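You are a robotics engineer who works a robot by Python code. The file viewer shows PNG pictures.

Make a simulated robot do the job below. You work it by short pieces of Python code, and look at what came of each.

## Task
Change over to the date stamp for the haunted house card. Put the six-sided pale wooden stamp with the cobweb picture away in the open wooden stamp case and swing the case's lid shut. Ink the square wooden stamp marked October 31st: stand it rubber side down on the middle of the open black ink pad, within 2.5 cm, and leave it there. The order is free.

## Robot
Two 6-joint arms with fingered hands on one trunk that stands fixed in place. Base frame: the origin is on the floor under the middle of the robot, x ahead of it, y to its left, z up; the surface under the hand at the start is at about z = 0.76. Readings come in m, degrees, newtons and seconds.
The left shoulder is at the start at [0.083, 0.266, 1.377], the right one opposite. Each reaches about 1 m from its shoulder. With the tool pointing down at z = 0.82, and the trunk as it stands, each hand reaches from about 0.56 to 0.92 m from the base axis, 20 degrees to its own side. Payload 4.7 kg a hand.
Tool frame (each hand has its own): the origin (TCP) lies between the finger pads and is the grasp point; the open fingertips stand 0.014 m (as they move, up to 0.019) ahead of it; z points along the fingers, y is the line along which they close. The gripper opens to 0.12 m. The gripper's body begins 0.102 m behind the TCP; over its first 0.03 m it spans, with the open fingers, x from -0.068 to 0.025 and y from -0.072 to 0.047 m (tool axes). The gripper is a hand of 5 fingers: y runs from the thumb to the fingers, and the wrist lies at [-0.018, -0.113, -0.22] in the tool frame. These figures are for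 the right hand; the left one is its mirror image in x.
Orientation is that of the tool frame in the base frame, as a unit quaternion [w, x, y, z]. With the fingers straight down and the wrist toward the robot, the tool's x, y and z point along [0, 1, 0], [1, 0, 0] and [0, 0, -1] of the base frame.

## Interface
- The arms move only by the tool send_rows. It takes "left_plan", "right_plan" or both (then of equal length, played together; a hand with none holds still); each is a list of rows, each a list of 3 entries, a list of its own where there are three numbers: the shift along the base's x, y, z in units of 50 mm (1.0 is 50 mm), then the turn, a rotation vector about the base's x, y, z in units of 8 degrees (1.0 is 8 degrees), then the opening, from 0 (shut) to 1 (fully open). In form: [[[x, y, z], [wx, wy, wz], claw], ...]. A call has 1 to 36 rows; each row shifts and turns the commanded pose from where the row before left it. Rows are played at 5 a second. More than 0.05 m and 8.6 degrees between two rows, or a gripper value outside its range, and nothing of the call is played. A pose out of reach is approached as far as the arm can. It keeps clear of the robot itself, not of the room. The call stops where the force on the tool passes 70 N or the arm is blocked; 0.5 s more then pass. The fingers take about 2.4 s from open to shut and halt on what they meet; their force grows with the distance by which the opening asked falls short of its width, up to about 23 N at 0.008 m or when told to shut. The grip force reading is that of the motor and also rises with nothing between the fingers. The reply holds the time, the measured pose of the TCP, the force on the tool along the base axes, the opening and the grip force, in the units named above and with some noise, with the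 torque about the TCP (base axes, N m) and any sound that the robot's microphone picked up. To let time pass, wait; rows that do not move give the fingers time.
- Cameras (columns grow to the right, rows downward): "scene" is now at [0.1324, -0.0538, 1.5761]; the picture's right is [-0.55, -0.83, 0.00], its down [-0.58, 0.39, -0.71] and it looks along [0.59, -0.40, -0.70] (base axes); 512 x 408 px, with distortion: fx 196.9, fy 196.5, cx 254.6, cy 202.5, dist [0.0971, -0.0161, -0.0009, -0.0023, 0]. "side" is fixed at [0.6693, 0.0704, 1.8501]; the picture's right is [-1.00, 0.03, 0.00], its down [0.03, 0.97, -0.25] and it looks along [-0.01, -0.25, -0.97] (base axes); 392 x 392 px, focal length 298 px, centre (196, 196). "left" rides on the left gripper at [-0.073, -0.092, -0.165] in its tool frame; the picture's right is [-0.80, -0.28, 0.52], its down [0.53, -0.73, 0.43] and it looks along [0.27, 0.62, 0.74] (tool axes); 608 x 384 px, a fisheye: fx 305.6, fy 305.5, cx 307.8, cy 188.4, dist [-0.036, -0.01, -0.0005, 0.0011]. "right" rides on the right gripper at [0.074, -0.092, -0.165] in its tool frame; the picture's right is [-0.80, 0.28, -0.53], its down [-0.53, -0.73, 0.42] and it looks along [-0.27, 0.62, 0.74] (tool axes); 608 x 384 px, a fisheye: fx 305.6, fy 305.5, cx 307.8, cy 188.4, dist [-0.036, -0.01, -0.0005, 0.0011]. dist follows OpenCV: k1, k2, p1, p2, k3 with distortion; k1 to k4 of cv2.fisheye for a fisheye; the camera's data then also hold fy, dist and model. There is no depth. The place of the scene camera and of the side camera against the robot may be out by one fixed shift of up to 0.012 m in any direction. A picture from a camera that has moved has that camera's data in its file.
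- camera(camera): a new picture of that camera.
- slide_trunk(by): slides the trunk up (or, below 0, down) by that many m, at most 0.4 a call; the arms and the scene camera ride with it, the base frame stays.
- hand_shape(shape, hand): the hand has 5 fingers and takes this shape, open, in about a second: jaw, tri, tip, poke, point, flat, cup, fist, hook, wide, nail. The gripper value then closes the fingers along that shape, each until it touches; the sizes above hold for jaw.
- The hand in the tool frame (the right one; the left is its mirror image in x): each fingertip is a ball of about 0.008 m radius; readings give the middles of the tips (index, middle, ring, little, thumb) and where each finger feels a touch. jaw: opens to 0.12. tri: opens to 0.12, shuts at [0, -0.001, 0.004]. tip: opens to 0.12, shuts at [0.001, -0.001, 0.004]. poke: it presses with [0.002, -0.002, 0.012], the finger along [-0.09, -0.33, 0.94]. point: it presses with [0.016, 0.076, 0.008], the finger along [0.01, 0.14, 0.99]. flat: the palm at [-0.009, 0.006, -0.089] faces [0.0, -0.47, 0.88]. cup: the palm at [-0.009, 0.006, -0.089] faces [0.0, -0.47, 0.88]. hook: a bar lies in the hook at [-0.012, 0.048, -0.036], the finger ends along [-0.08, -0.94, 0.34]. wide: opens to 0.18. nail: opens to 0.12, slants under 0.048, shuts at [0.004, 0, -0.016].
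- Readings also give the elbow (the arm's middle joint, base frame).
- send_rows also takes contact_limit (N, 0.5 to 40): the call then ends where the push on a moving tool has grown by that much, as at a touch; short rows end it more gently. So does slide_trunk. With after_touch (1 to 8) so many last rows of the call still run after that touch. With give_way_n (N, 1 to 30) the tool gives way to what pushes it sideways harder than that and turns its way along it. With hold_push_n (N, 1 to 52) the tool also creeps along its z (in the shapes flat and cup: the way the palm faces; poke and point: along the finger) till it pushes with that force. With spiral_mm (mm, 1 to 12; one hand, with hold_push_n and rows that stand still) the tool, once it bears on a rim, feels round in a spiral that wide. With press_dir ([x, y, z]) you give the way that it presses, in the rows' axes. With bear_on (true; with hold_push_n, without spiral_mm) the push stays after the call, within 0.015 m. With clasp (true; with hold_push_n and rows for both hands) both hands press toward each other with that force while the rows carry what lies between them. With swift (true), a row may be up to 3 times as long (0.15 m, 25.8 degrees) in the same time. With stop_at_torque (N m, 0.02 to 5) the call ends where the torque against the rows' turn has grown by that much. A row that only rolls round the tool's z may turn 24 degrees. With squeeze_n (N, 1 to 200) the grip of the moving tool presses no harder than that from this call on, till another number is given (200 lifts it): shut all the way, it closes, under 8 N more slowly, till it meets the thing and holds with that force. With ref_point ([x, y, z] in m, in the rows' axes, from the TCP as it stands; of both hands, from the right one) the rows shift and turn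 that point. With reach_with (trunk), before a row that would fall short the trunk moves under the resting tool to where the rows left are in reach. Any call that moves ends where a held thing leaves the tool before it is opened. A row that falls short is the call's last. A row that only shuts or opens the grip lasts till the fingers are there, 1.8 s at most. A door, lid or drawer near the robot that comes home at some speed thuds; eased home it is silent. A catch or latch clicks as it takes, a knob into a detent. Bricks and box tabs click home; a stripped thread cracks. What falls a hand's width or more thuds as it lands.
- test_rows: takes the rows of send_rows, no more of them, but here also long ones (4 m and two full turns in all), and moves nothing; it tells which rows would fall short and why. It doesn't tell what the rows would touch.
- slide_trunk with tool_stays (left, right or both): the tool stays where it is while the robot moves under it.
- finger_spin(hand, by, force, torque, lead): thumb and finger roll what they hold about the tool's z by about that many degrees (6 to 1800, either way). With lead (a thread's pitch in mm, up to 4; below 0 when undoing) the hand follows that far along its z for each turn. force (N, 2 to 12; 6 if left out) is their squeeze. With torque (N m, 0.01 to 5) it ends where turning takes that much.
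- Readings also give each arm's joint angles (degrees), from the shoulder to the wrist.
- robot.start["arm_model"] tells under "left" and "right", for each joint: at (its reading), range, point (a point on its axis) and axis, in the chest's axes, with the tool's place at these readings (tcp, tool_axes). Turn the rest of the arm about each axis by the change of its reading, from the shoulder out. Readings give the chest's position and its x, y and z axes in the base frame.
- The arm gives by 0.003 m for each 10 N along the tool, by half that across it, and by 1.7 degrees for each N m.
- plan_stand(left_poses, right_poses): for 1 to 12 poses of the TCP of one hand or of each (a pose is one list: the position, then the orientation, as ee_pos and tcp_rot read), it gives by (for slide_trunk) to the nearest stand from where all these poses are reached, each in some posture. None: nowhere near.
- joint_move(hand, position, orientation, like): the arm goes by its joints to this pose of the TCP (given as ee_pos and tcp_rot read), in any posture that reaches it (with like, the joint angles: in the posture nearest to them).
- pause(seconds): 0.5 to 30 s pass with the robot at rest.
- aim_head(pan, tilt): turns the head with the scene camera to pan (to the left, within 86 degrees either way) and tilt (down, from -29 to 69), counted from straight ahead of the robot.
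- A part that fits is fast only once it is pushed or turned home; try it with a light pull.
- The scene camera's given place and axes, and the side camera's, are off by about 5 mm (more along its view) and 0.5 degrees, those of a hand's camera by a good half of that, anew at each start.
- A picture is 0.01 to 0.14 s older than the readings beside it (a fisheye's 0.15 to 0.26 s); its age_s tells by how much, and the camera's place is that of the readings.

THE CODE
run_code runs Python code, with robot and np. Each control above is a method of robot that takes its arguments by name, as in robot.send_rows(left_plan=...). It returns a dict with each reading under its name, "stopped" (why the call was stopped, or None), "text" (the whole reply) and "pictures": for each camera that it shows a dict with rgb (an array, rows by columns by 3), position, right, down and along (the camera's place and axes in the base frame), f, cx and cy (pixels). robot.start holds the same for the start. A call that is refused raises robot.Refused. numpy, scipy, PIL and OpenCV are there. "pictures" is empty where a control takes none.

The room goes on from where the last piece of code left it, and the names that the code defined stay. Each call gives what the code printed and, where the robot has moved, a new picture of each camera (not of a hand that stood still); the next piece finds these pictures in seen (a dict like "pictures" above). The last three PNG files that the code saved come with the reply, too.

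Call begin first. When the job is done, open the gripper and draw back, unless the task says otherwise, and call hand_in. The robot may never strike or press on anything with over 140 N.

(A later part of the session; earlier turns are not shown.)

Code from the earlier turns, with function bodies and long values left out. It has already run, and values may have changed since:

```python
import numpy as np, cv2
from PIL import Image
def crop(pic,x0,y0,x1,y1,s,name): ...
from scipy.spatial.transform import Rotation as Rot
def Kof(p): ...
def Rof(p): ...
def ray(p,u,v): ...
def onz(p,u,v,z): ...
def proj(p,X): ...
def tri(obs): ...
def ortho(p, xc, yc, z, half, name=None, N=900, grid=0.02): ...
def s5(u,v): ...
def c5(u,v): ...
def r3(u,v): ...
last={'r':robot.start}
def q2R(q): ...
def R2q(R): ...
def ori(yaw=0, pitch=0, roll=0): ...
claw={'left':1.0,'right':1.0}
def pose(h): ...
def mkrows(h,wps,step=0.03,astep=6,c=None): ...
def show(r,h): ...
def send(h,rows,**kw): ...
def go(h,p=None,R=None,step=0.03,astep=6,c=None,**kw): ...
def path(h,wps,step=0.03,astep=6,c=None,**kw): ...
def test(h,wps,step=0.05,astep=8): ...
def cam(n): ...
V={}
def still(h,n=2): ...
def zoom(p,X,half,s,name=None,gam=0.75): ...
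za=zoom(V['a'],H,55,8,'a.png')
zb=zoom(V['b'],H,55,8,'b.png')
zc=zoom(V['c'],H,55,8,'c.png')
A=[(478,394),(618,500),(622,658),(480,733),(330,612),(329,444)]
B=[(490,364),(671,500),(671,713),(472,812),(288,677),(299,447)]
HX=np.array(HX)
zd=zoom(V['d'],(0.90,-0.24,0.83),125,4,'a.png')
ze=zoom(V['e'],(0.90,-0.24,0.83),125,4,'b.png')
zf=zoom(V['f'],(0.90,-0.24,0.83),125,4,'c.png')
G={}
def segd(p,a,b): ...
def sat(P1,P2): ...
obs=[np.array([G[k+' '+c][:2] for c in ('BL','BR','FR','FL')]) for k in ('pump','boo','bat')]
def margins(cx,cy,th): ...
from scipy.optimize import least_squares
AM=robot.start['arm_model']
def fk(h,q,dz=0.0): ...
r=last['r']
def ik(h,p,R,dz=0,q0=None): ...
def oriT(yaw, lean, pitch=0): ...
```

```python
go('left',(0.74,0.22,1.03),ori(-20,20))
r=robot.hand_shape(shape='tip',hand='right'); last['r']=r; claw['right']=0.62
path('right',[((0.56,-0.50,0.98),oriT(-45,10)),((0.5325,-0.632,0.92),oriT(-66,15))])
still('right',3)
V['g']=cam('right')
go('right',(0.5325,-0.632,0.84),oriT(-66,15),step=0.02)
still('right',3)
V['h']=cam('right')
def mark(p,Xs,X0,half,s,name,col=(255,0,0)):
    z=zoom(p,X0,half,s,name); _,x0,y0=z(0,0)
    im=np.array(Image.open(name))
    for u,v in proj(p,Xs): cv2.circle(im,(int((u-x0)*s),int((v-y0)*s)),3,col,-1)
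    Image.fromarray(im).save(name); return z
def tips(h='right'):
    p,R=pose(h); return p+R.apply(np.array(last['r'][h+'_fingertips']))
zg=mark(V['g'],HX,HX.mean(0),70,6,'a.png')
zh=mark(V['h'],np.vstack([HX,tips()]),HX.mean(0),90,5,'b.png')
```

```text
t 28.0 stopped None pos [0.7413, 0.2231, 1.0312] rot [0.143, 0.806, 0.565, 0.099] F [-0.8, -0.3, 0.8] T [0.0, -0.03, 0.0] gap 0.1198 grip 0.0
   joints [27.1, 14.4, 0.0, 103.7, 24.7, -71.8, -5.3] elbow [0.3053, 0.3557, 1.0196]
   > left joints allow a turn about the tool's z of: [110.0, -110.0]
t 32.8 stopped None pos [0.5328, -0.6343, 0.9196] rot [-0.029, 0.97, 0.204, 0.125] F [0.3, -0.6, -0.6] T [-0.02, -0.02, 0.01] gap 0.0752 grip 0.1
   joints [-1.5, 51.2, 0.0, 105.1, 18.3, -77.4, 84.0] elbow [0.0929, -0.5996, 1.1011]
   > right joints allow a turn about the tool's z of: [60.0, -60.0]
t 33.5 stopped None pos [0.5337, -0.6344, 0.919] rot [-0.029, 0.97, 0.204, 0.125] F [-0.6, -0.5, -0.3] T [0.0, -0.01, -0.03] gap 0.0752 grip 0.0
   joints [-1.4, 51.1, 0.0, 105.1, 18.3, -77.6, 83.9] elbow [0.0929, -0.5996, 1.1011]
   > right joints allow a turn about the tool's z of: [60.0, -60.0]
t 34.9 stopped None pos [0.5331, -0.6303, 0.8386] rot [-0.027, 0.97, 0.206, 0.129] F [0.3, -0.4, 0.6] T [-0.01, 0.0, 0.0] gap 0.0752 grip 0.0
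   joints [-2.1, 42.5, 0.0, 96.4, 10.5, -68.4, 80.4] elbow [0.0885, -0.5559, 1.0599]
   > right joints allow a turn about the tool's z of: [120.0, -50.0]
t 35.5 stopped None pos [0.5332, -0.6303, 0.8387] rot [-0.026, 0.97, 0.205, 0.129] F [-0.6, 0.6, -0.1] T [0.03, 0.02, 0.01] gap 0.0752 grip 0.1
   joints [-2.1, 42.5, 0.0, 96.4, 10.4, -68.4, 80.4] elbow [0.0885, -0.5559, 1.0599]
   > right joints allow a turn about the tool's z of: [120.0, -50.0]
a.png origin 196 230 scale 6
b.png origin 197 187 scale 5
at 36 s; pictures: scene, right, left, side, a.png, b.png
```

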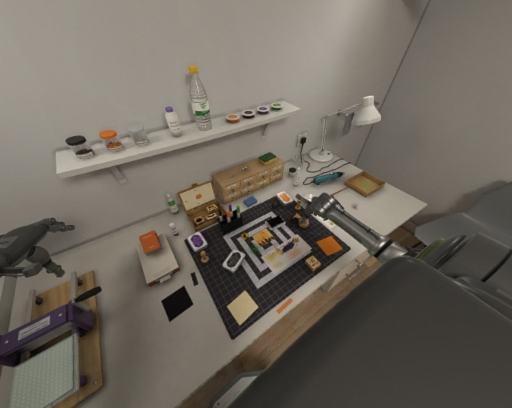

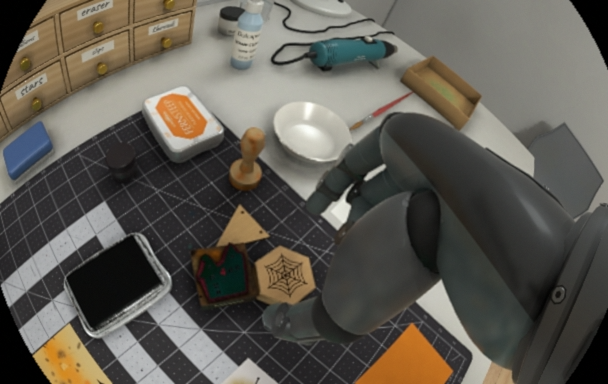

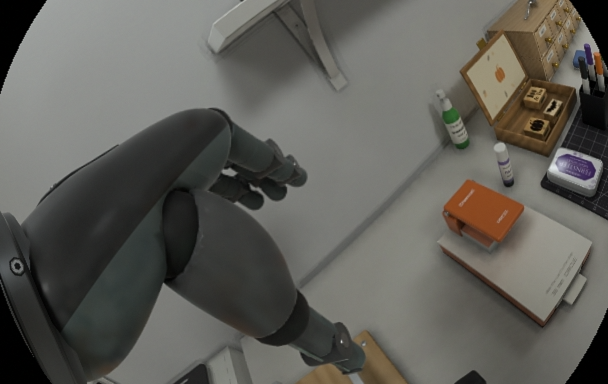

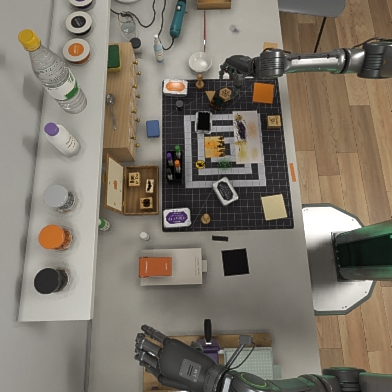

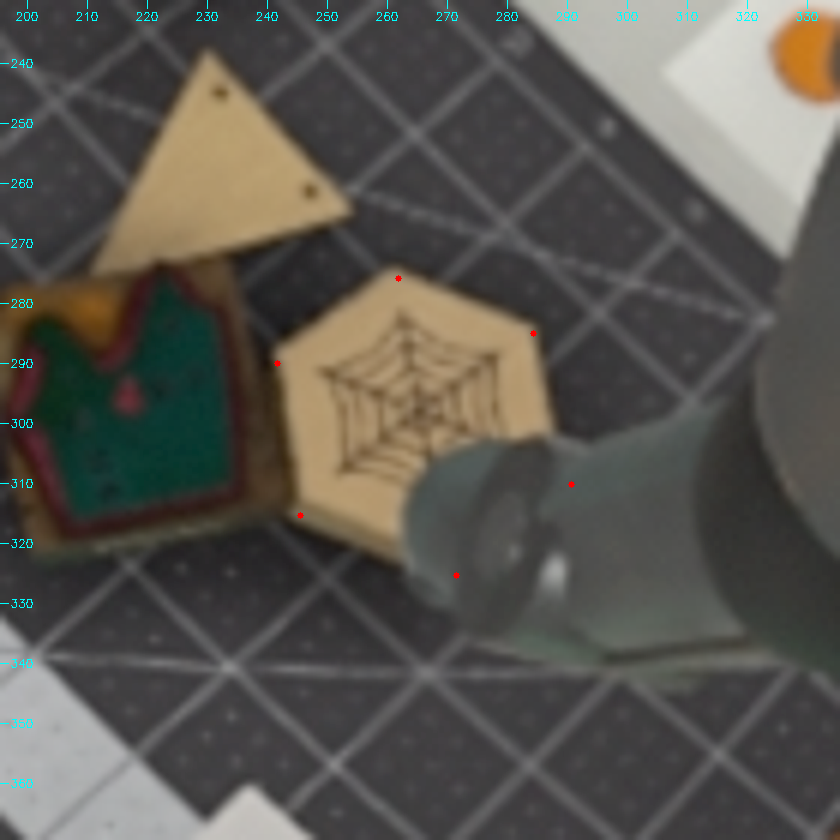

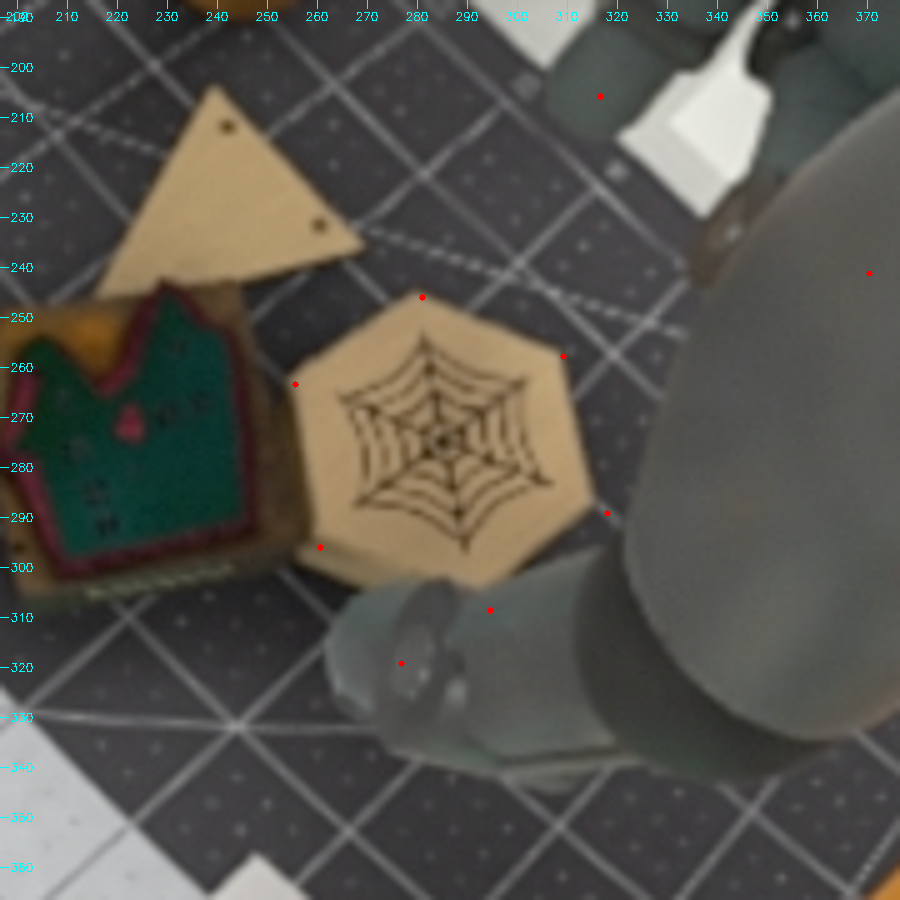

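```python
print('centre',tri([za(473,553),zb(481,584),zg(419,411),zh(445,440)]))
print('v0',tri([za(*A[0]),zb(*B[0]),zg(274,349),zh(289,371)]))
print('v1',tri([za(*A[1]),zb(*B[1]),zg(392,264),zh(416,290)]))
print('v2',tri([za(*A[2]),zb(*B[2]),zg(537,326),zh(566,355)]))
print('v3',tri([za(*A[3]),zb(*B[3]),zh(596,502)]))
print('v5',tri([za(*A[5]),zb(*B[5]),zg(299,502),zh(315,538)]))
print('dot',tri([za(366,258),zb(361,187),zc(329,210),zg(127,397),zh(131,423)]))
print('tri hole',tri([za(688,345),zb(843,236),zc(709,179),zg(220,93),zh(228,126)]))
print('mat cross',tri([za(98,481),zb(86,441),zc(37,465),zg(229,666),zh(237,726)]))
ortho(V['h'],0.535,-0.63,0.787,0.06,'a.png',grid=0.01)
```

```text
centre (array([ 0.5337, -0.6326,  0.7861]), [0.0009, 0.0013, 0.0014, 0.0008])
v0 (array([ 0.5589, -0.6218,  0.7862]), [0.0008, 0.0018, 0.0012, 0.001])
v1 (array([ 0.5558, -0.6491,  0.786 ]), [0.0006, 0.0016, 0.0014, 0.0003])
v2 (array([ 0.5303, -0.6596,  0.7876]), [0.0005, 0.0008, 0.001, 0.0002])
v3 (array([ 0.5078, -0.6436,  0.7856]), [0.001, 0.0016, 0.0014])
v5 (array([ 0.5365, -0.6053,  0.7857]), [0.0006, 0.0013, 0.0013, 0.0006])
dot (array([ 0.5694, -0.5963,  0.7852]), [0.0004, 0.0013, 0.0006, 0.0014, 0.0009])
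tri hole (array([ 0.6056, -0.6552,  0.7654]), [0.0006, 0.0015, 0.0005, 0.0013, 0.0011])
mat cross (array([ 0.5237, -0.5786,  0.7609]), [0.0007, 0.0015, 0.0011, 0.0016, 0.0006])
at 36 s; pictures: a.png
```

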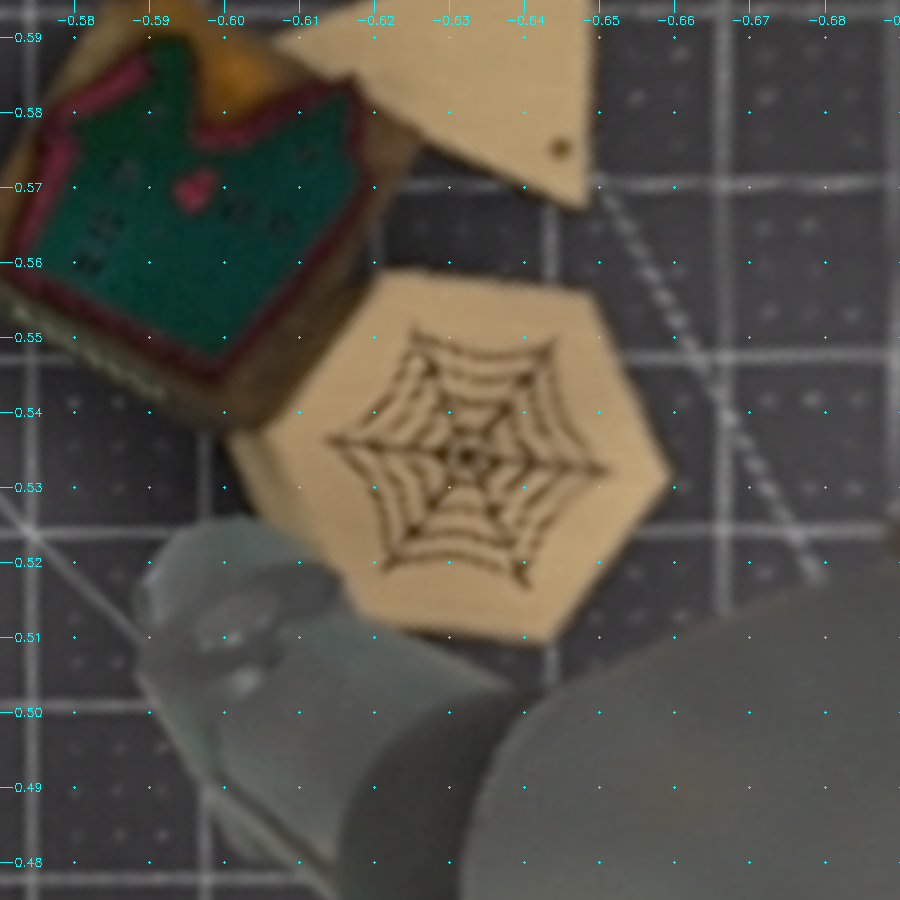

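```python
Rg=oriT(-66.3,15)
def fine(h,p,R,n=2,**kw):
    for i in range(n):
        p0,R0=pose(h)
        if np.linalg.norm(p0-p)<0.0007 and (R*R0.inv()).magnitude()<np.radians(.4): break
        rows=mkrows(h,[(p,R)],0.01,3)+[[[0,0,0],[0,0,0],claw[h]]]*2
        r=send(h,rows,**kw)
        if r['stopped']: break
fine('right',np.array([0.5329,-0.6335,0.806]),Rg)
r=go('right',(0.5329,-0.6335,0.7815),Rg,step=0.006,contact_limit=4)
still('right')
V['i']=cam('right')
print(tips())
zi=mark(V['i'],tips()[[0,4]],(0.5337,-0.6326,0.786),90,5,'a.png')
```

```text
t 36.8 stopped None pos [0.5328, -0.6338, 0.8071] rot [-0.027, 0.97, 0.206, 0.129] F [0.5, 0.5, 0.1] T [0.01, -0.03, 0.0] gap 0.0752 grip 0.1
   joints [-1.9, 40.0, 0.0, 91.7, 8.4, -63.9, 79.3] elbow [0.0897, -0.5399, 1.0454]
   > right joints allow a turn about the tool's z of: [130.0, -50.0]
t 37.5 stopped None pos [0.5333, -0.6335, 0.8057] rot [-0.026, 0.97, 0.205, 0.129] F [0.4, 0.2, -0.1] T [-0.01, 0.01, 0.02] gap 0.0752 grip 0.1
   joints [-1.9, 39.9, 0.0, 91.4, 8.2, -63.7, 79.3] elbow [0.0897, -0.5399, 1.0454]
   > right joints allow a turn about the tool's z of: [130.0, -50.0]
t 39.0 stopped None pos [0.5308, -0.6335, 0.7826] rot [-0.029, 0.971, 0.201, 0.126] F [-0.3, 0.3, 0.3] T [-0.03, -0.01, -0.02] gap 0.0752 grip 0.2
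   joints [-1.4, 38.0, 0.0, 87.8, 6.9, -61.2, 78.8] elbow [0.0917, -0.5313, 1.0355]
   > right joints allow a turn about the tool's z of: [150.0, -50.0]
t 39.4 stopped None pos [0.5308, -0.6335, 0.7825] rot [-0.029, 0.971, 0.2, 0.126] F [-0.2, -0.5, 0.3] T [0.04, 0.0, -0.04] gap 0.0752 grip 0.0
   joints [-1.4, 38.0, 0.0, 87.8, 6.9, -61.2, 78.8] elbow [0.0917, -0.5313, 1.0355]
   > right joints allow a turn about the tool's z of: [150.0, -50.0]
[[ 0.5493 -0.6742  0.7773]
 [ 0.5069 -0.6404  0.8335]
 [ 0.4852 -0.6444  0.8388]
 [ 0.4715 -0.6491  0.8429]
 [ 0.5131 -0.5899  0.7786]]
a.png origin 211 157 scale 5
at 39 s; pictures: scene, right, side, a.png
```

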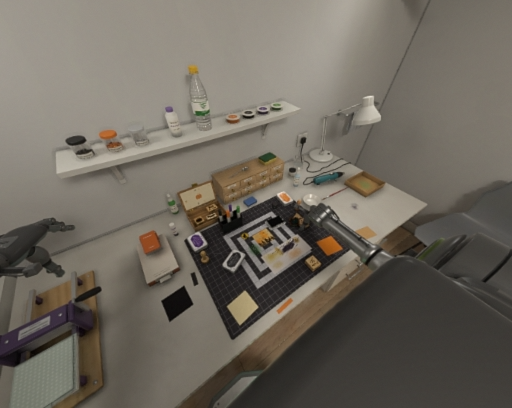

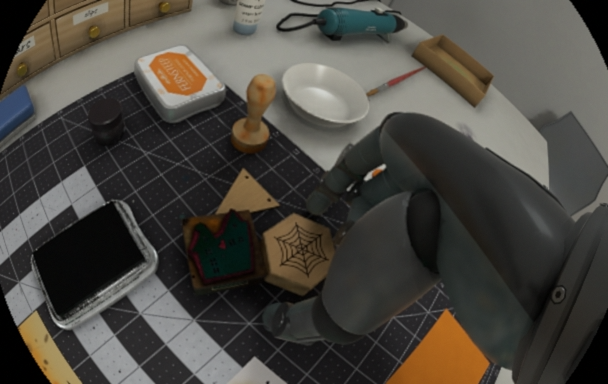

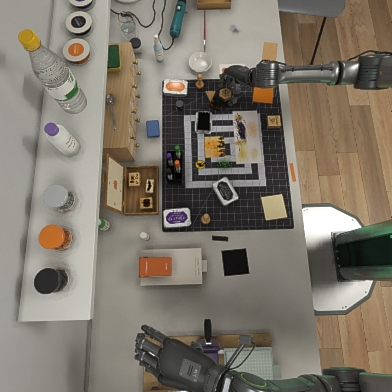

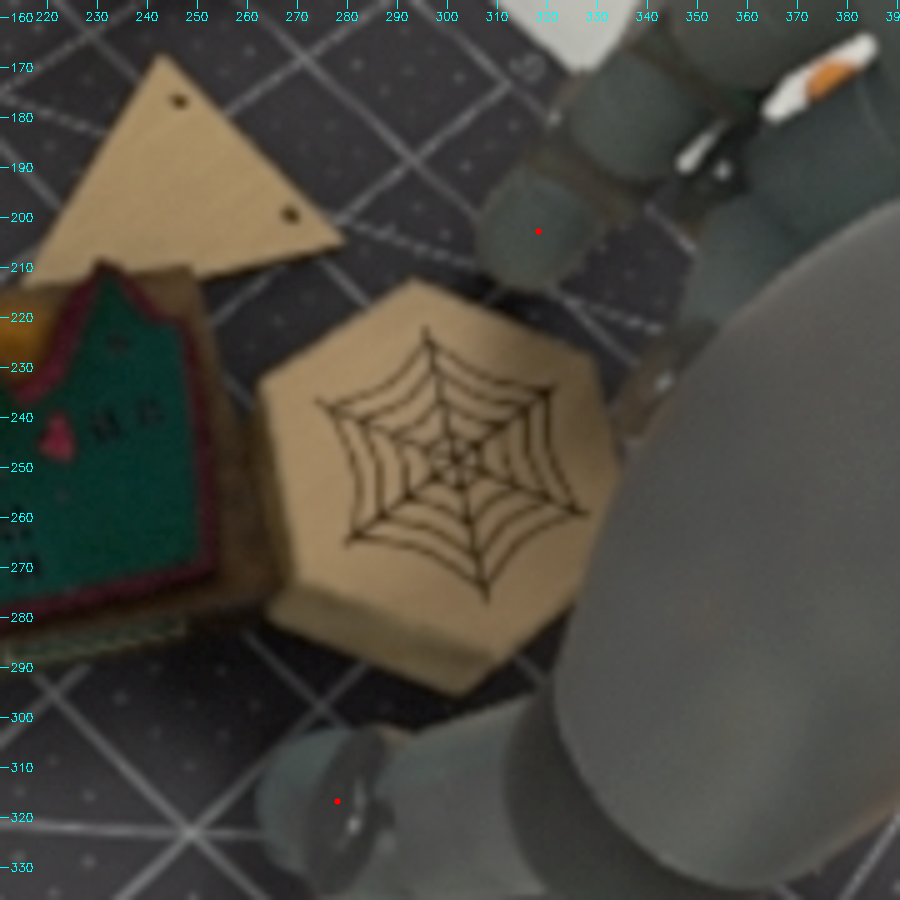

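```python
fine('right',np.array([0.5327,-0.6335,0.7815]),Rg)
r=send('right',[[[0,0,0],[0,0,0],0.5],[[0,0,0],[0,0,0],0.0],[[0,0,0],[0,0,0],0.0],[[0,0,0],[0,0,0],0.0]],squeeze_n=9)
print(r['text'])
V['j']=cam('right')
print(tips())
zj=mark(V['j'],tips()[[0,4]],(0.5337,-0.6326,0.786),90,5,'a.png')
```

```text
t 40.1 stopped None pos [0.5331, -0.6345, 0.7804] rot [-0.028, 0.97, 0.206, 0.128] F [-0.3, 0.6, 0.1] T [0.02, 0.0, -0.01] gap 0.0752 grip 0.0
   joints [-1.4, 37.8, 0.0, 87.4, 6.6, -60.3, 78.5] elbow [0.0924, -0.5269, 1.0362]
   > right joints allow a turn about the tool's z of: [140.0, -50.0]
t 40.8 stopped None pos [0.5337, -0.6344, 0.7812] rot [-0.025, 0.971, 0.201, 0.124] F [0.0, -0.3, -1.0] T [-0.03, -0.02, 0.04] gap 0.0752 grip 0.1
   joints [-1.1, 37.6, 0.0, 87.7, 5.9, -61.3, 78.8] elbow [0.0918, -0.5283, 1.0331]
   > right joints allow a turn about the tool's z of: [150.0, -50.0]
t 43.7 stopped None pos [0.534, -0.6344, 0.7813] rot [-0.025, 0.971, 0.202, 0.124] F [0.2, 0.2, 0.1] T [-0.03, -0.02, 0.03] gap 0.0399 grip 9.1
   joints [-1.1, 37.6, 0.0, 87.7, 5.9, -61.3, 78.8] elbow [0.0918, -0.5283, 1.0331]
   > right_touch: [[0.0001, 0.0216, 0.0041], -, -, -, [0.0002, -0.0248, 0.0042]]
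   > right joints allow a turn about the tool's z of: [150.0, -50.0]
clock: 43.7
left_ee_pos: [0.7406, 0.2193, 1.0296]
left_tcp_rot: [0.143, 0.806, 0.566, 0.1]
left_contact_force: [0.0, 0.0, 0.5]
left_mean force: [0.16, -0.07, -0.02]
left_ft_torque: [-0.03, -0.01, 0.0]
left_finger_gap: 0.1198
left_grip_force: 0.1
left_shape: jaw
left_fingertips: [[-0.0066, 0.0681, 0.0039], [0.0128, 0.0677, 0.0048], [0.0335, 0.0695, 0.0002], [0.0513, 0.0672, -0.0216], [0.0001, -0.0683, 0.0024]]
left_joint angles: [27.1, 14.4, 0.0, 103.7, 24.7, -71.9, -5.2]
left_elbow: [0.3057, 0.3551, 1.0216]
right_ee_pos: [0.534, -0.6344, 0.7813]
right_tcp_rot: [-0.025, 0.971, 0.202, 0.124]
right_contact_force: [0.2, 0.2, 0.1]
right_mean force: [-0.08, -0.01, -0.02]
right_ft_torque: [-0.03, -0.02, 0.03]
right_finger_gap: 0.0399
right_grip_force: 9.1
right_shape: tip
right_fingertips: [[-0.0004, 0.0279, 0.005], [-0.0099, -0.0033, -0.0673], [-0.029, -0.0064, -0.0762], [-0.0432, -0.0072, -0.0821], [-0.0001, -0.0314, 0.0035]]
right_touch: [[0.0001, 0.0216, 0.0041], -, -, -, [0.0002, -0.0248, 0.0042]]
right_joint angles: [-1.1, 37.6, 0.0, 87.7, 5.9, -61.3, 78.8]
right_elbow: [0.0918, -0.5283, 1.0331]
right joints allow a turn about the tool's z of: [150.0, -50.0]
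trunk travel left (down, up): [-0.85, 0.09]
chest position: [0.0057, -0.0023, 1.3729]
chest axes: [[1.0, 0.0, -0.0033], [0.0, 1.0, 0.0012], [0.0033, -0.0012, 1.0]]
head pan, tilt: [-33.6, 44.3]
[[ 0.5459 -0.6596  0.7764]
 [ 0.5084 -0.6418  0.844 ]
 [ 0.4881 -0.6473  0.8478]
 [ 0.4738 -0.6526  0.8499]
 [ 0.5222 -0.6053  0.7778]]
a.png origin 214 157 scale 5
at 44 s; pictures: scene, right, side, a.png
```

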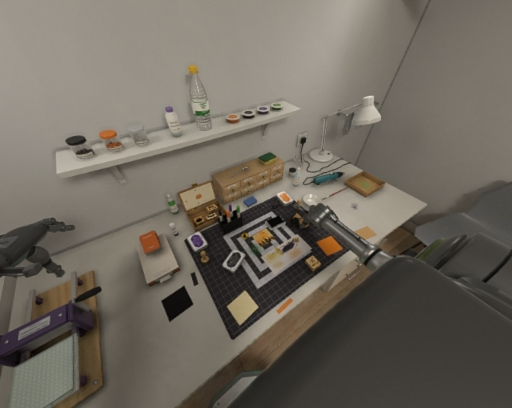

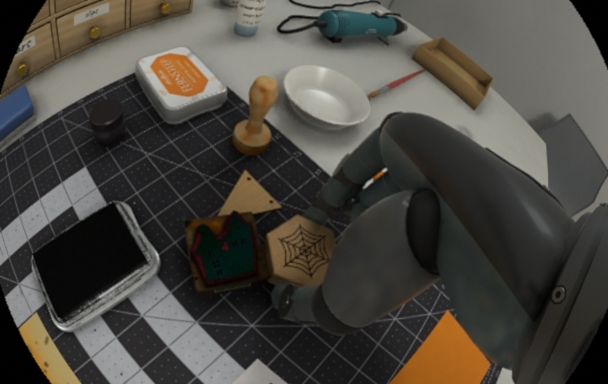

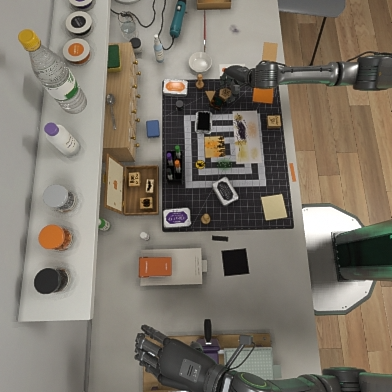

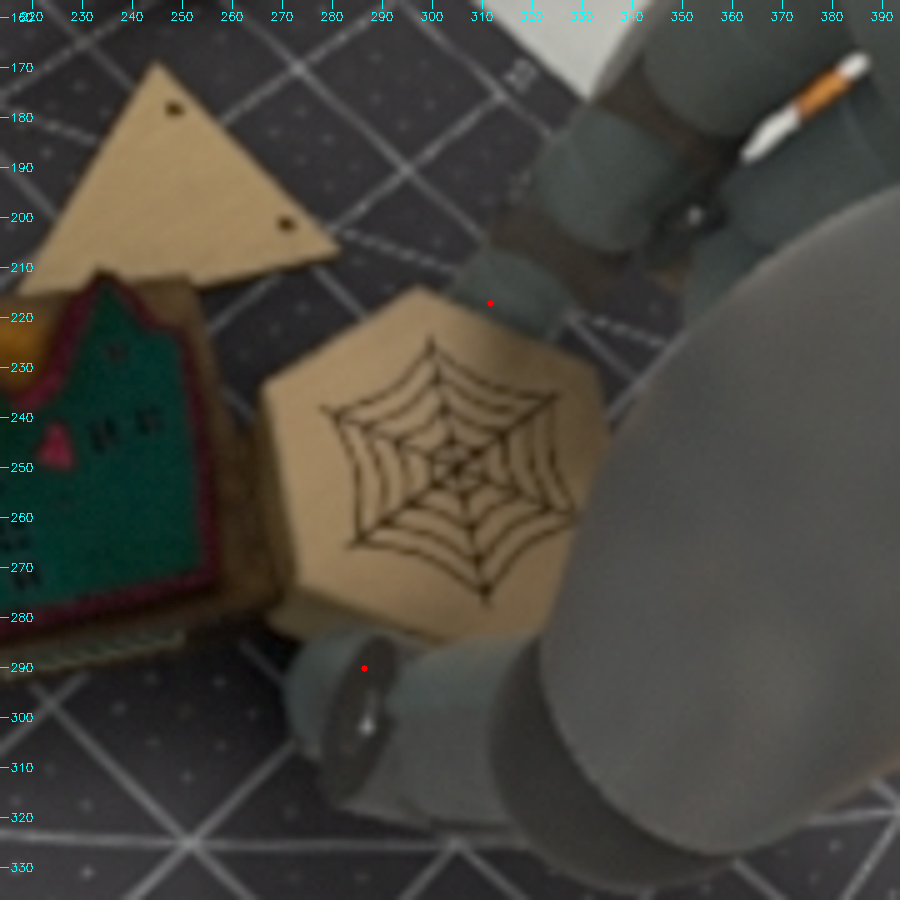

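```python
pg,Rgm=pose('right')
HC=np.array([0.5337,-0.6326,0.786])
hex_off=Rgm.inv().apply(HC-pg); print(hex_off)
r=path('right',[(pg+[-0.0015,-0.002,0.004],None),(pg+[-0.002,-0.003,0.04],None)],step=0.008)
r=go('right',pg+[0,0,0.10],None,step=0.02)
still('right')
V['k']=cam('right')
p,R=pose('right')
zk=mark(V['k'],np.vstack([tips()[[0,4]],p+R.apply(hex_off)]),p+R.apply(hex_off),90,5,'a.png')
```

```text
[ 0.0016 -0.0018 -0.0044]
t 45.4 stopped None pos [0.5305, -0.6357, 0.8211] rot [-0.024, 0.971, 0.201, 0.124] F [0.4, -0.7, 0.2] T [0.03, 0.02, 0.0] gap 0.0394 grip 8.9
   joints [-2.0, 41.3, 0.0, 93.8, 9.1, -66.5, 80.0] elbow [0.087, -0.5506, 1.0523]
   > right_touch: [[0.0, 0.0212, 0.0044], -, -, -, [-0.0005, -0.0252, 0.0044]]
   > right joints allow a turn about the tool's z of: [130.0, -50.0]
t 46.6 stopped None pos [0.536, -0.636, 0.8806] rot [-0.025, 0.971, 0.201, 0.124] F [0.0, 0.1, -0.7] T [-0.01, 0.03, 0.04] gap 0.0394 grip 9.1
   joints [-1.2, 46.6, 0.0, 100.7, 13.7, -73.9, 81.9] elbow [0.0945, -0.5777, 1.0803]
   > right_touch: [[-0.0001, 0.022, 0.0056], -, -, -, [-0.0004, -0.0251, 0.0031]]
   > right joints allow a turn about the tool's z of: [70.0, -60.0]
t 47.1 stopped None pos [0.5362, -0.6362, 0.8811] rot [-0.025, 0.971, 0.202, 0.124] F [-1.3, -0.4, -0.5] T [0.02, 0.03, 0.0] gap 0.0394 grip 8.7
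   joints [-1.2, 46.7, 0.0, 100.7, 13.8, -73.8, 81.9] elbow [0.091, -0.5789, 1.0801]
   > right_touch: [[-0.0002, 0.0224, 0.005], -, -, -, [-0.0018, -0.0251, 0.0041]]
   > right joints allow a turn about the tool's z of: [70.0, -60.0]
a.png origin 216 160 scale 5
at 47 s; pictures: scene, right, side, a.png
```

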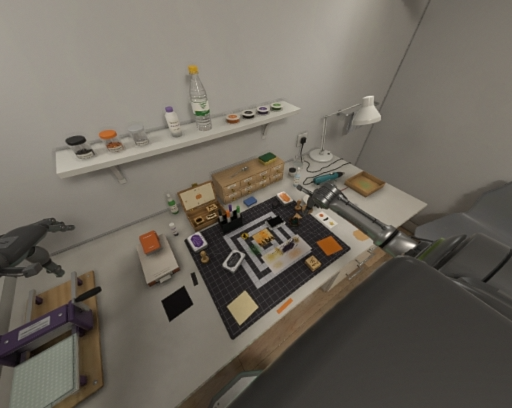

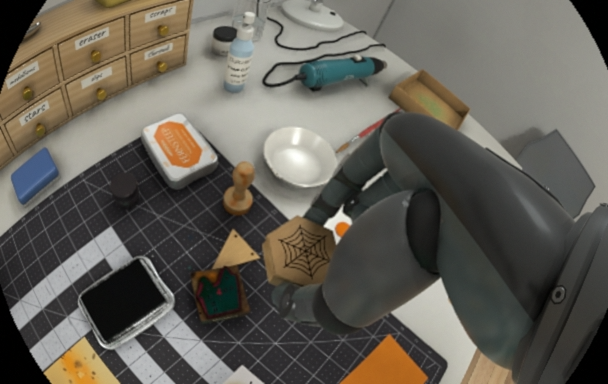

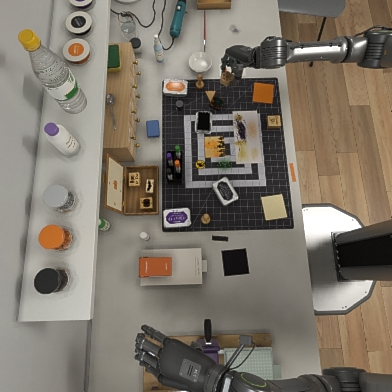

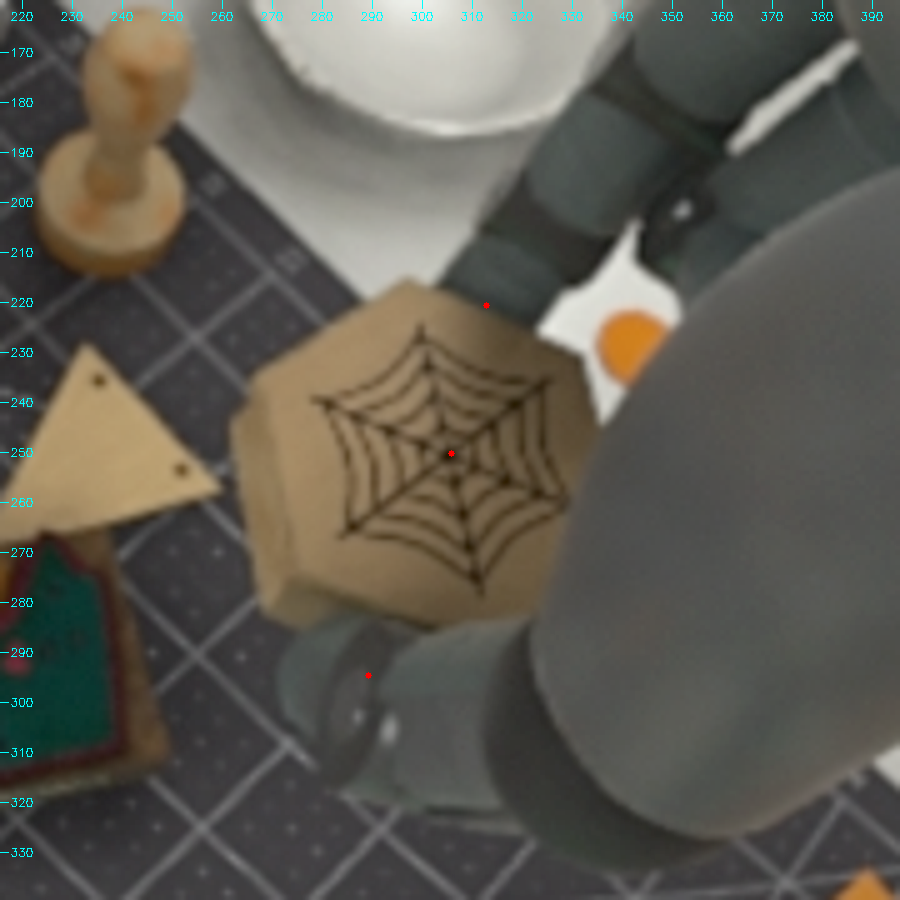

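```python
Rp=oriT(-66,15)
wps=[((0.56,-0.60,0.95),Rp),((0.68,-0.42,0.96),Rp),((0.79,-0.20,0.96),Rp)]
t=test('right',wps)
if 'every row is in reach' in t['text']:
    path('right',wps,step=0.025)
    still('right')
    V['l']=cam('right')
```

```text
every row is in reach
right fingertips at the last pose, as now bent (base frame): [[0.801, -0.224, 0.956], [0.762, -0.209, 1.025], [0.741, -0.214, 1.027], [0.727, -0.22, 1.03], [0.776, -0.171, 0.956]]
t 53.1 stopped None pos [0.7887, -0.1991, 0.959] rot [-0.026, 0.97, 0.205, 0.13] F [-0.3, -0.1, -1.0] T [0.02, 0.02, -0.04] gap 0.0398 grip 9.3
   joints [40.5, -4.1, 0.0, 76.3, -33.3, -92.0, 77.0] elbow [0.3685, -0.2001, 1.0638]
   > right_touch: [[-0.0001, 0.023, 0.0048], -, -, -, [-0.0008, -0.024, 0.004]]
   > right joints allow a turn about the tool's z of: [80.0, -190.0]
t 53.5 stopped None pos [0.7888, -0.1991, 0.9592] rot [-0.026, 0.97, 0.205, 0.13] F [0.0, -0.1, 0.0] T [-0.01, 0.0, 0.02] gap 0.0398 grip 8.9
   joints [40.5, -4.1, 0.0, 76.3, -33.3, -92.0, 77.0] elbow [0.3685, -0.2001, 1.0638]
   > right_touch: [[0.0003, 0.0227, 0.0047], -, -, -, [-0.0001, -0.0244, 0.0045]]
   > right joints allow a turn about the tool's z of: [80.0, -190.0]
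at 54 s; pictures: scene, right, side
```

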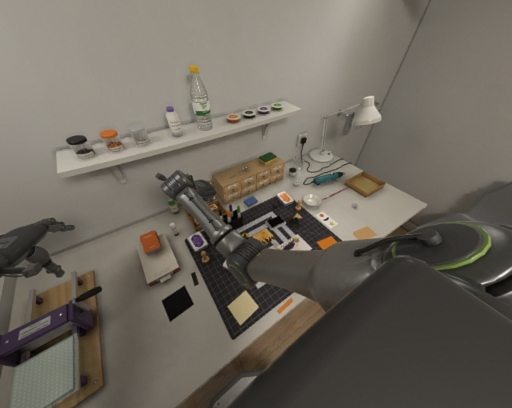

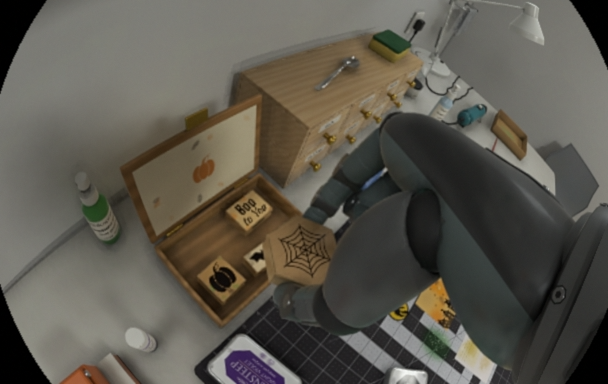

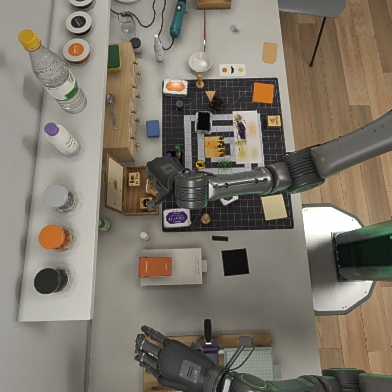

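```python
r=robot.slide_trunk(by=-0.14,tool_stays='both',contact_limit=15); last['r']=r; show(r,'right'); show(r,'left'); print(r['chest position'])
wps=[((0.85,-0.205,0.90),Rp),((0.875,-0.208,0.85),Rp),((0.895,-0.21,0.82),Rp),((0.895,-0.21,0.78),Rp)]
t=test('right',wps)
if not r['stopped'] and 'every row is in reach' in t['text']:
    path('right',wps[:1],step=0.02,contact_limit=5)
    still('right')
    V['m']=cam('right')
    path('right',wps[1:2],step=0.02,contact_limit=5)
    still('right')
    V['n']=cam('right')
    GP=np.array(list(G.values()))
    zm=mark(V['m'],GP,(0.89,-0.21,0.79),110,4,'a.png')
    zn=mark(V['n'],GP,(0.89,-0.21,0.79),110,4,'b.png')
```

```text
t 62.7 stopped None pos [0.7885, -0.1977, 0.9602] rot [-0.026, 0.97, 0.205, 0.13] F [-0.2, 0.6, 0.3] T [0.03, 0.02, -0.03] gap 0.0397 grip 9.4
   joints [49.7, -1.2, 0.0, 85.4, -31.3, -108.3, 69.7] elbow [0.4171, -0.2077, 0.9756]
   > right_touch: [[-0.001, 0.0217, 0.0044], -, -, -, [-0.0007, -0.0242, 0.0038]]
t 62.7 stopped None pos [0.7415, 0.2219, 1.0312] rot [0.143, 0.806, 0.566, 0.1] F [0.4, 0.1, 0.1] T [0.0, 0.02, 0.02] gap 0.1198 grip 0.0
   joints [38.9, 20.9, 0.0, 110.8, 29.1, -87.8, 5.1] elbow [0.3766, 0.3819, 0.9537]
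   > right_touch: [[-0.001, 0.0217, 0.0044], -, -, -, [-0.0007, -0.0242, 0.0038]]
[0.0061, 0.0011, 1.2364]
every row is in reach
right fingertips at the last pose, as now bent (base frame): [[0.907, -0.237, 0.775], [0.868, -0.221, 0.845], [0.848, -0.227, 0.847], [0.834, -0.233, 0.849], [0.882, -0.183, 0.775]]
t 67.0 stopped None pos [0.8504, -0.2072, 0.9009] rot [-0.027, 0.969, 0.21, 0.129] F [-0.3, 0.9, -1.2] T [0.0, -0.01, -0.01] gap 0.0397 grip 9.3
   joints [52.7, 1.1, 0.0, 66.5, -26.9, -94.4, 77.4] elbow [0.4326, -0.217, 0.9947]
   > right_touch: [[0.0004, 0.0223, 0.0044], -, -, -, [0.0002, -0.0252, 0.0038]]
   > right joints allow a turn about the tool's z of: [40.0, -160.0]
t 67.4 stopped None pos [0.8504, -0.2071, 0.9006] rot [-0.027, 0.969, 0.21, 0.129] F [0.1, -0.3, -0.6] T [0.0, 0.04, 0.02] gap 0.0397 grip 9.1
   joints [52.7, 1.1, 0.0, 66.5, -27.0, -94.3, 77.4] elbow [0.4326, -0.217, 0.9947]
   > right_touch: [[-0.0001, 0.022, 0.0056], -, -, -, [-0.0012, -0.0248, 0.0042]]
   > right joints allow a turn about the tool's z of: [40.0, -160.0]
t 70.1 stopped None pos [0.8741, -0.208, 0.8496] rot [-0.026, 0.97, 0.205, 0.127] F [-0.2, -0.4, -0.2] T [0.03, -0.02, 0.0] gap 0.0408 grip 9.0
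   joints [54.5, 1.2, 0.0, 53.6, -26.8, -85.0, 83.1] elbow [0.4418, -0.2137, 1.0068]
   > right_touch: [[-0.0012, 0.0213, 0.0048], -, -, -, [-0.0017, -0.024, 0.0025]]
   > right joints allow a turn about the tool's z of: [30.0, -140.0]
t 70.8 stopped None pos [0.8741, -0.2076, 0.8497] rot [-0.025, 0.97, 0.205, 0.127] F [-0.4, -0.2, -0.4] T [0.01, -0.02, -0.02] gap 0.0407 grip 8.6
   joints [54.5, 1.2, 0.0, 53.6, -26.8, -84.9, 83.1] elbow [0.4405, -0.2127, 1.0087]
   > right_touch: [[-0.0019, 0.0216, 0.0051], -, -, -, [-0.0013, -0.0246, 0.0032]]
   > right joints allow a turn about the tool's z of: [30.0, -140.0]
a.png origin 136 153 scale 4
b.png origin 161 153 scale 4
at 71 s; pictures: scene, right, side, a.png, b.png
```

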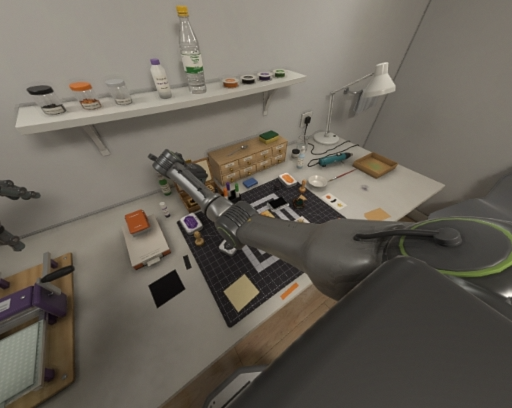

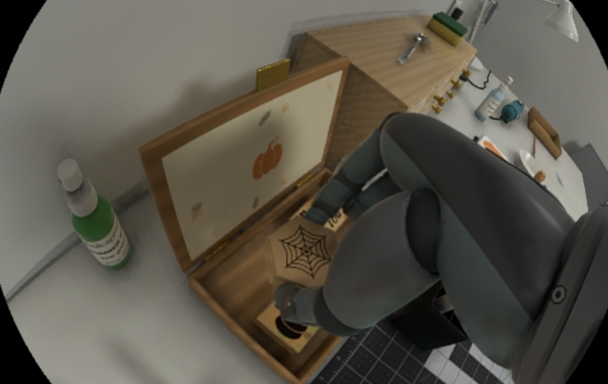

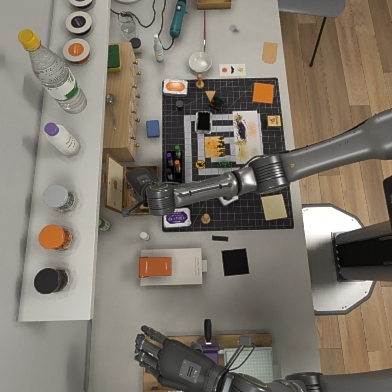

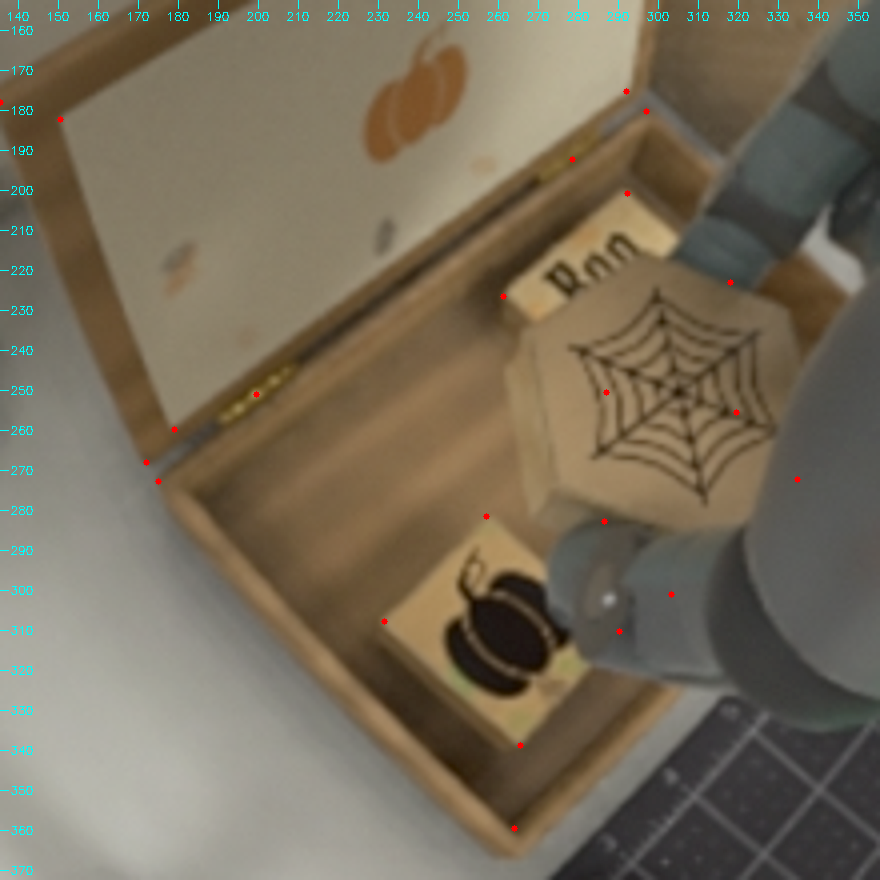

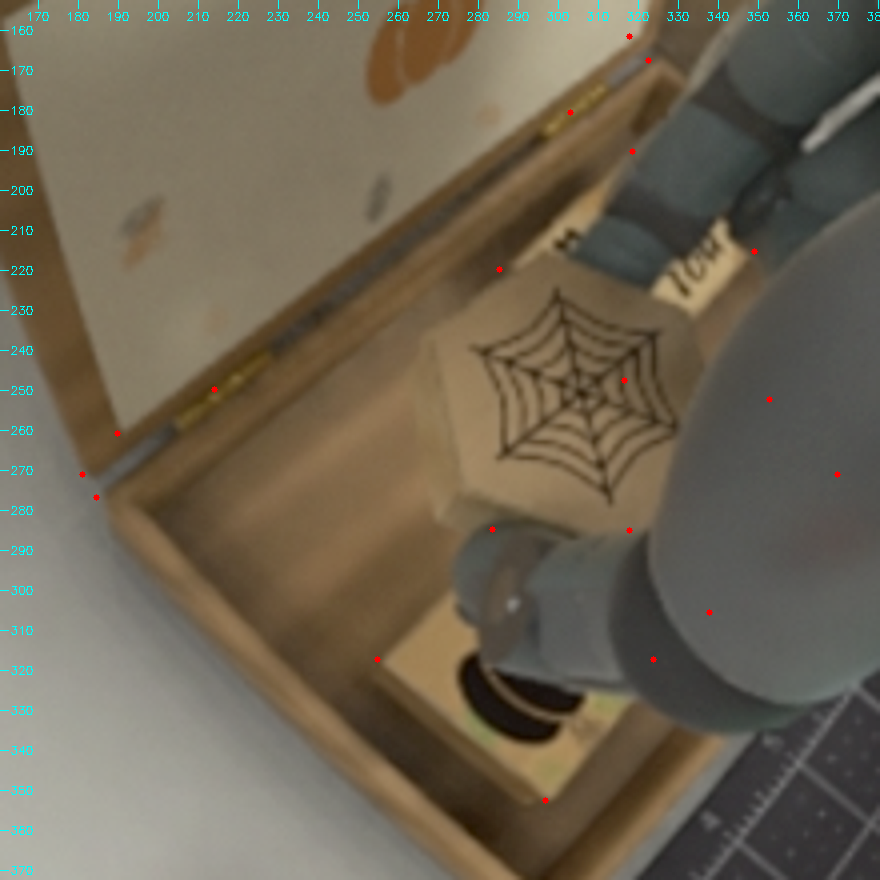

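```python
print('pump BL',tri([zd(253,526),ze(196,517),zf(215,517),zm(384,621),zn(381,662)]))
print('pump BR',tri([zd(346,587),ze(308,581),zf(319,567),zm(490,515)]))
print('boo BL',tri([zd(524,572),ze(496,554),zf(467,536),zm(503,294)]))
print('hinge L',tri([zd(390,418),ze(334,385),zf(322,386),zm(257,393),zn(222,390)]))
print('rim BL out',tri([zd(314,379),ze(243,334),zf(233,343),zm(158,483),zn(103,500)]))
print('rim FL in',tri([zd(118,634),ze(66,655),zf(101,646),zm(513,826)]))
# web points in hand: 3D from picture j (standing on the mat), then pose from picture n
Wj=[(431,338),(562,395),(488,604),(353,545),(319,404),(457,468)]
Wn=[(556,288),(662,331),(611,505),(498,458),(472,346),(579,391)]
W3=np.array([onz(*zj(*w),0.786) for w in Wj]); c0=W3[-1]
obsn=np.array([zn(*w)[1:] for w in Wn])
p,R=pose('right'); dR=R*Rgm.inv()
def f(x):
    X=p+dR.apply(c0-pg)+x[:3]+(Rot.from_rotvec(x[3:])*dR).apply(W3-c0)
    return np.r_[(proj(V['n'],X)-obsn).ravel(),x[:3]*300]
s=least_squares(f,np.zeros(6)); print(c0,s.x[:3],np.degrees(s.x[3:]),np.abs(s.fun).max())
a=ortho(V['m'],0.89,-0.2,0.786,0.07,None,grid=0.01,N=700); b=ortho(V['n'],0.89,-0.2,0.786,0.07,None,grid=0.01,N=700)
Image.fromarray(np.hstack([a,b])).save('a.png')
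```

```text
pump BL (array([ 0.8657, -0.1672,  0.7861]), [0.0008, 0.0009, 0.0003, 0.0003, 0.0005])
pump BR (array([ 0.8687, -0.2062,  0.785 ]), [0.0008, 0.0014, 0.0015, 0.0005])
boo BL (array([ 0.9114, -0.254 ,  0.7835]), [0.0003, 0.0013, 0.0007, 0.0004])
hinge L (array([ 0.9287, -0.1816,  0.7899]), [0.0007, 0.0011, 0.0008, 0.0007, 0.0009])
rim BL out (array([ 0.9274, -0.1474,  0.7856]), [0.0005, 0.0001, 0.0002, 0.0006, 0.0008])
rim FL in (array([ 0.8087, -0.1533,  0.7838]), [0.0005, 0.0011, 0.0009, 0.0004])
[ 0.5318 -0.631   0.786 ] [ 0.0008 -0.0016  0.0013] [-0.6372 -1.5071  2.2568] 0.6930554637606292
at 71 s; pictures: a.png
```

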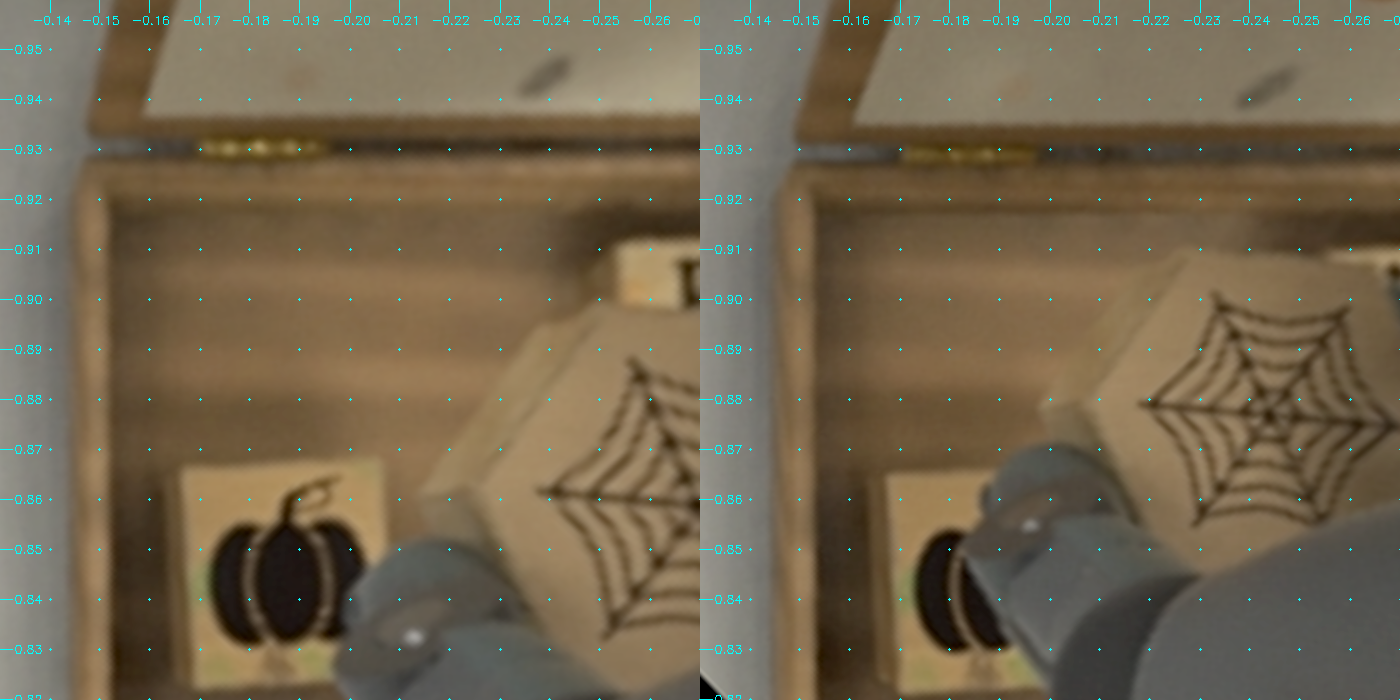

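```python
Rp=oriT(-65.5,15)
r=go('right',(0.8955,-0.210,0.816),Rp,step=0.01,contact_limit=3)
still('right')
fine('right',np.array([0.8955,-0.210,0.816]),Rp,n=1,contact_limit=3)
V['o']=cam('right')
p,R=pose('right')
a=ortho(V['o'],0.89,-0.2,0.786,0.07,None,grid=0.01,N=700); b=ortho(V['o'],0.89,-0.2,p[2]+0.0052,0.07,None,grid=0.01,N=700)
Image.fromarray(np.hstack([a,b])).save('a.png')
```

```text
t 73.1 stopped None pos [0.8961, -0.2101, 0.8154] rot [-0.028, 0.969, 0.209, 0.127] F [0.1, -0.6, -0.7] T [0.01, 0.01, -0.03] gap 0.0407 grip 9.0
   joints [58.5, 1.9, 0.0, 39.1, -26.0, -75.2, 87.8] elbow [0.4558, -0.2106, 1.0354]
   > right_touch: [[-0.0004, 0.0217, 0.0048], -, -, -, [-0.0008, -0.0245, 0.0024]]
   > right joints allow a turn about the tool's z of: [10.0, -120.0]
t 74.4 stopped None pos [0.8944, -0.2099, 0.8152] rot [-0.028, 0.969, 0.209, 0.127] F [-0.4, 0.2, -0.6] T [0.02, -0.01, 0.01] gap 0.0407 grip 8.5
   joints [58.3, 1.8, 0.0, 39.7, -26.0, -75.6, 87.7] elbow [0.457, -0.2096, 1.0329]
   > right_touch: [[0.0001, 0.0217, 0.005], -, -, -, [-0.0018, -0.0254, 0.0025]]
   > right joints allow a turn about the tool's z of: [10.0, -120.0]
t 75.3 stopped None pos [0.8959, -0.2102, 0.8154] rot [-0.028, 0.969, 0.209, 0.127] F [-0.2, 0.1, 0.4] T [-0.01, 0.0, 0.02] gap 0.0408 grip 8.6
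   joints [58.4, 1.9, 0.0, 39.5, -25.9, -75.5, 87.7] elbow [0.4578, -0.2129, 1.0353]
   > right_touch: [[-0.0001, 0.022, 0.0048], -, -, -, [-0.0014, -0.0247, 0.0027]]
   > right joints allow a turn about the tool's z of: [10.0, -120.0]
at 75 s; pictures: scene, right, side, a.png
```

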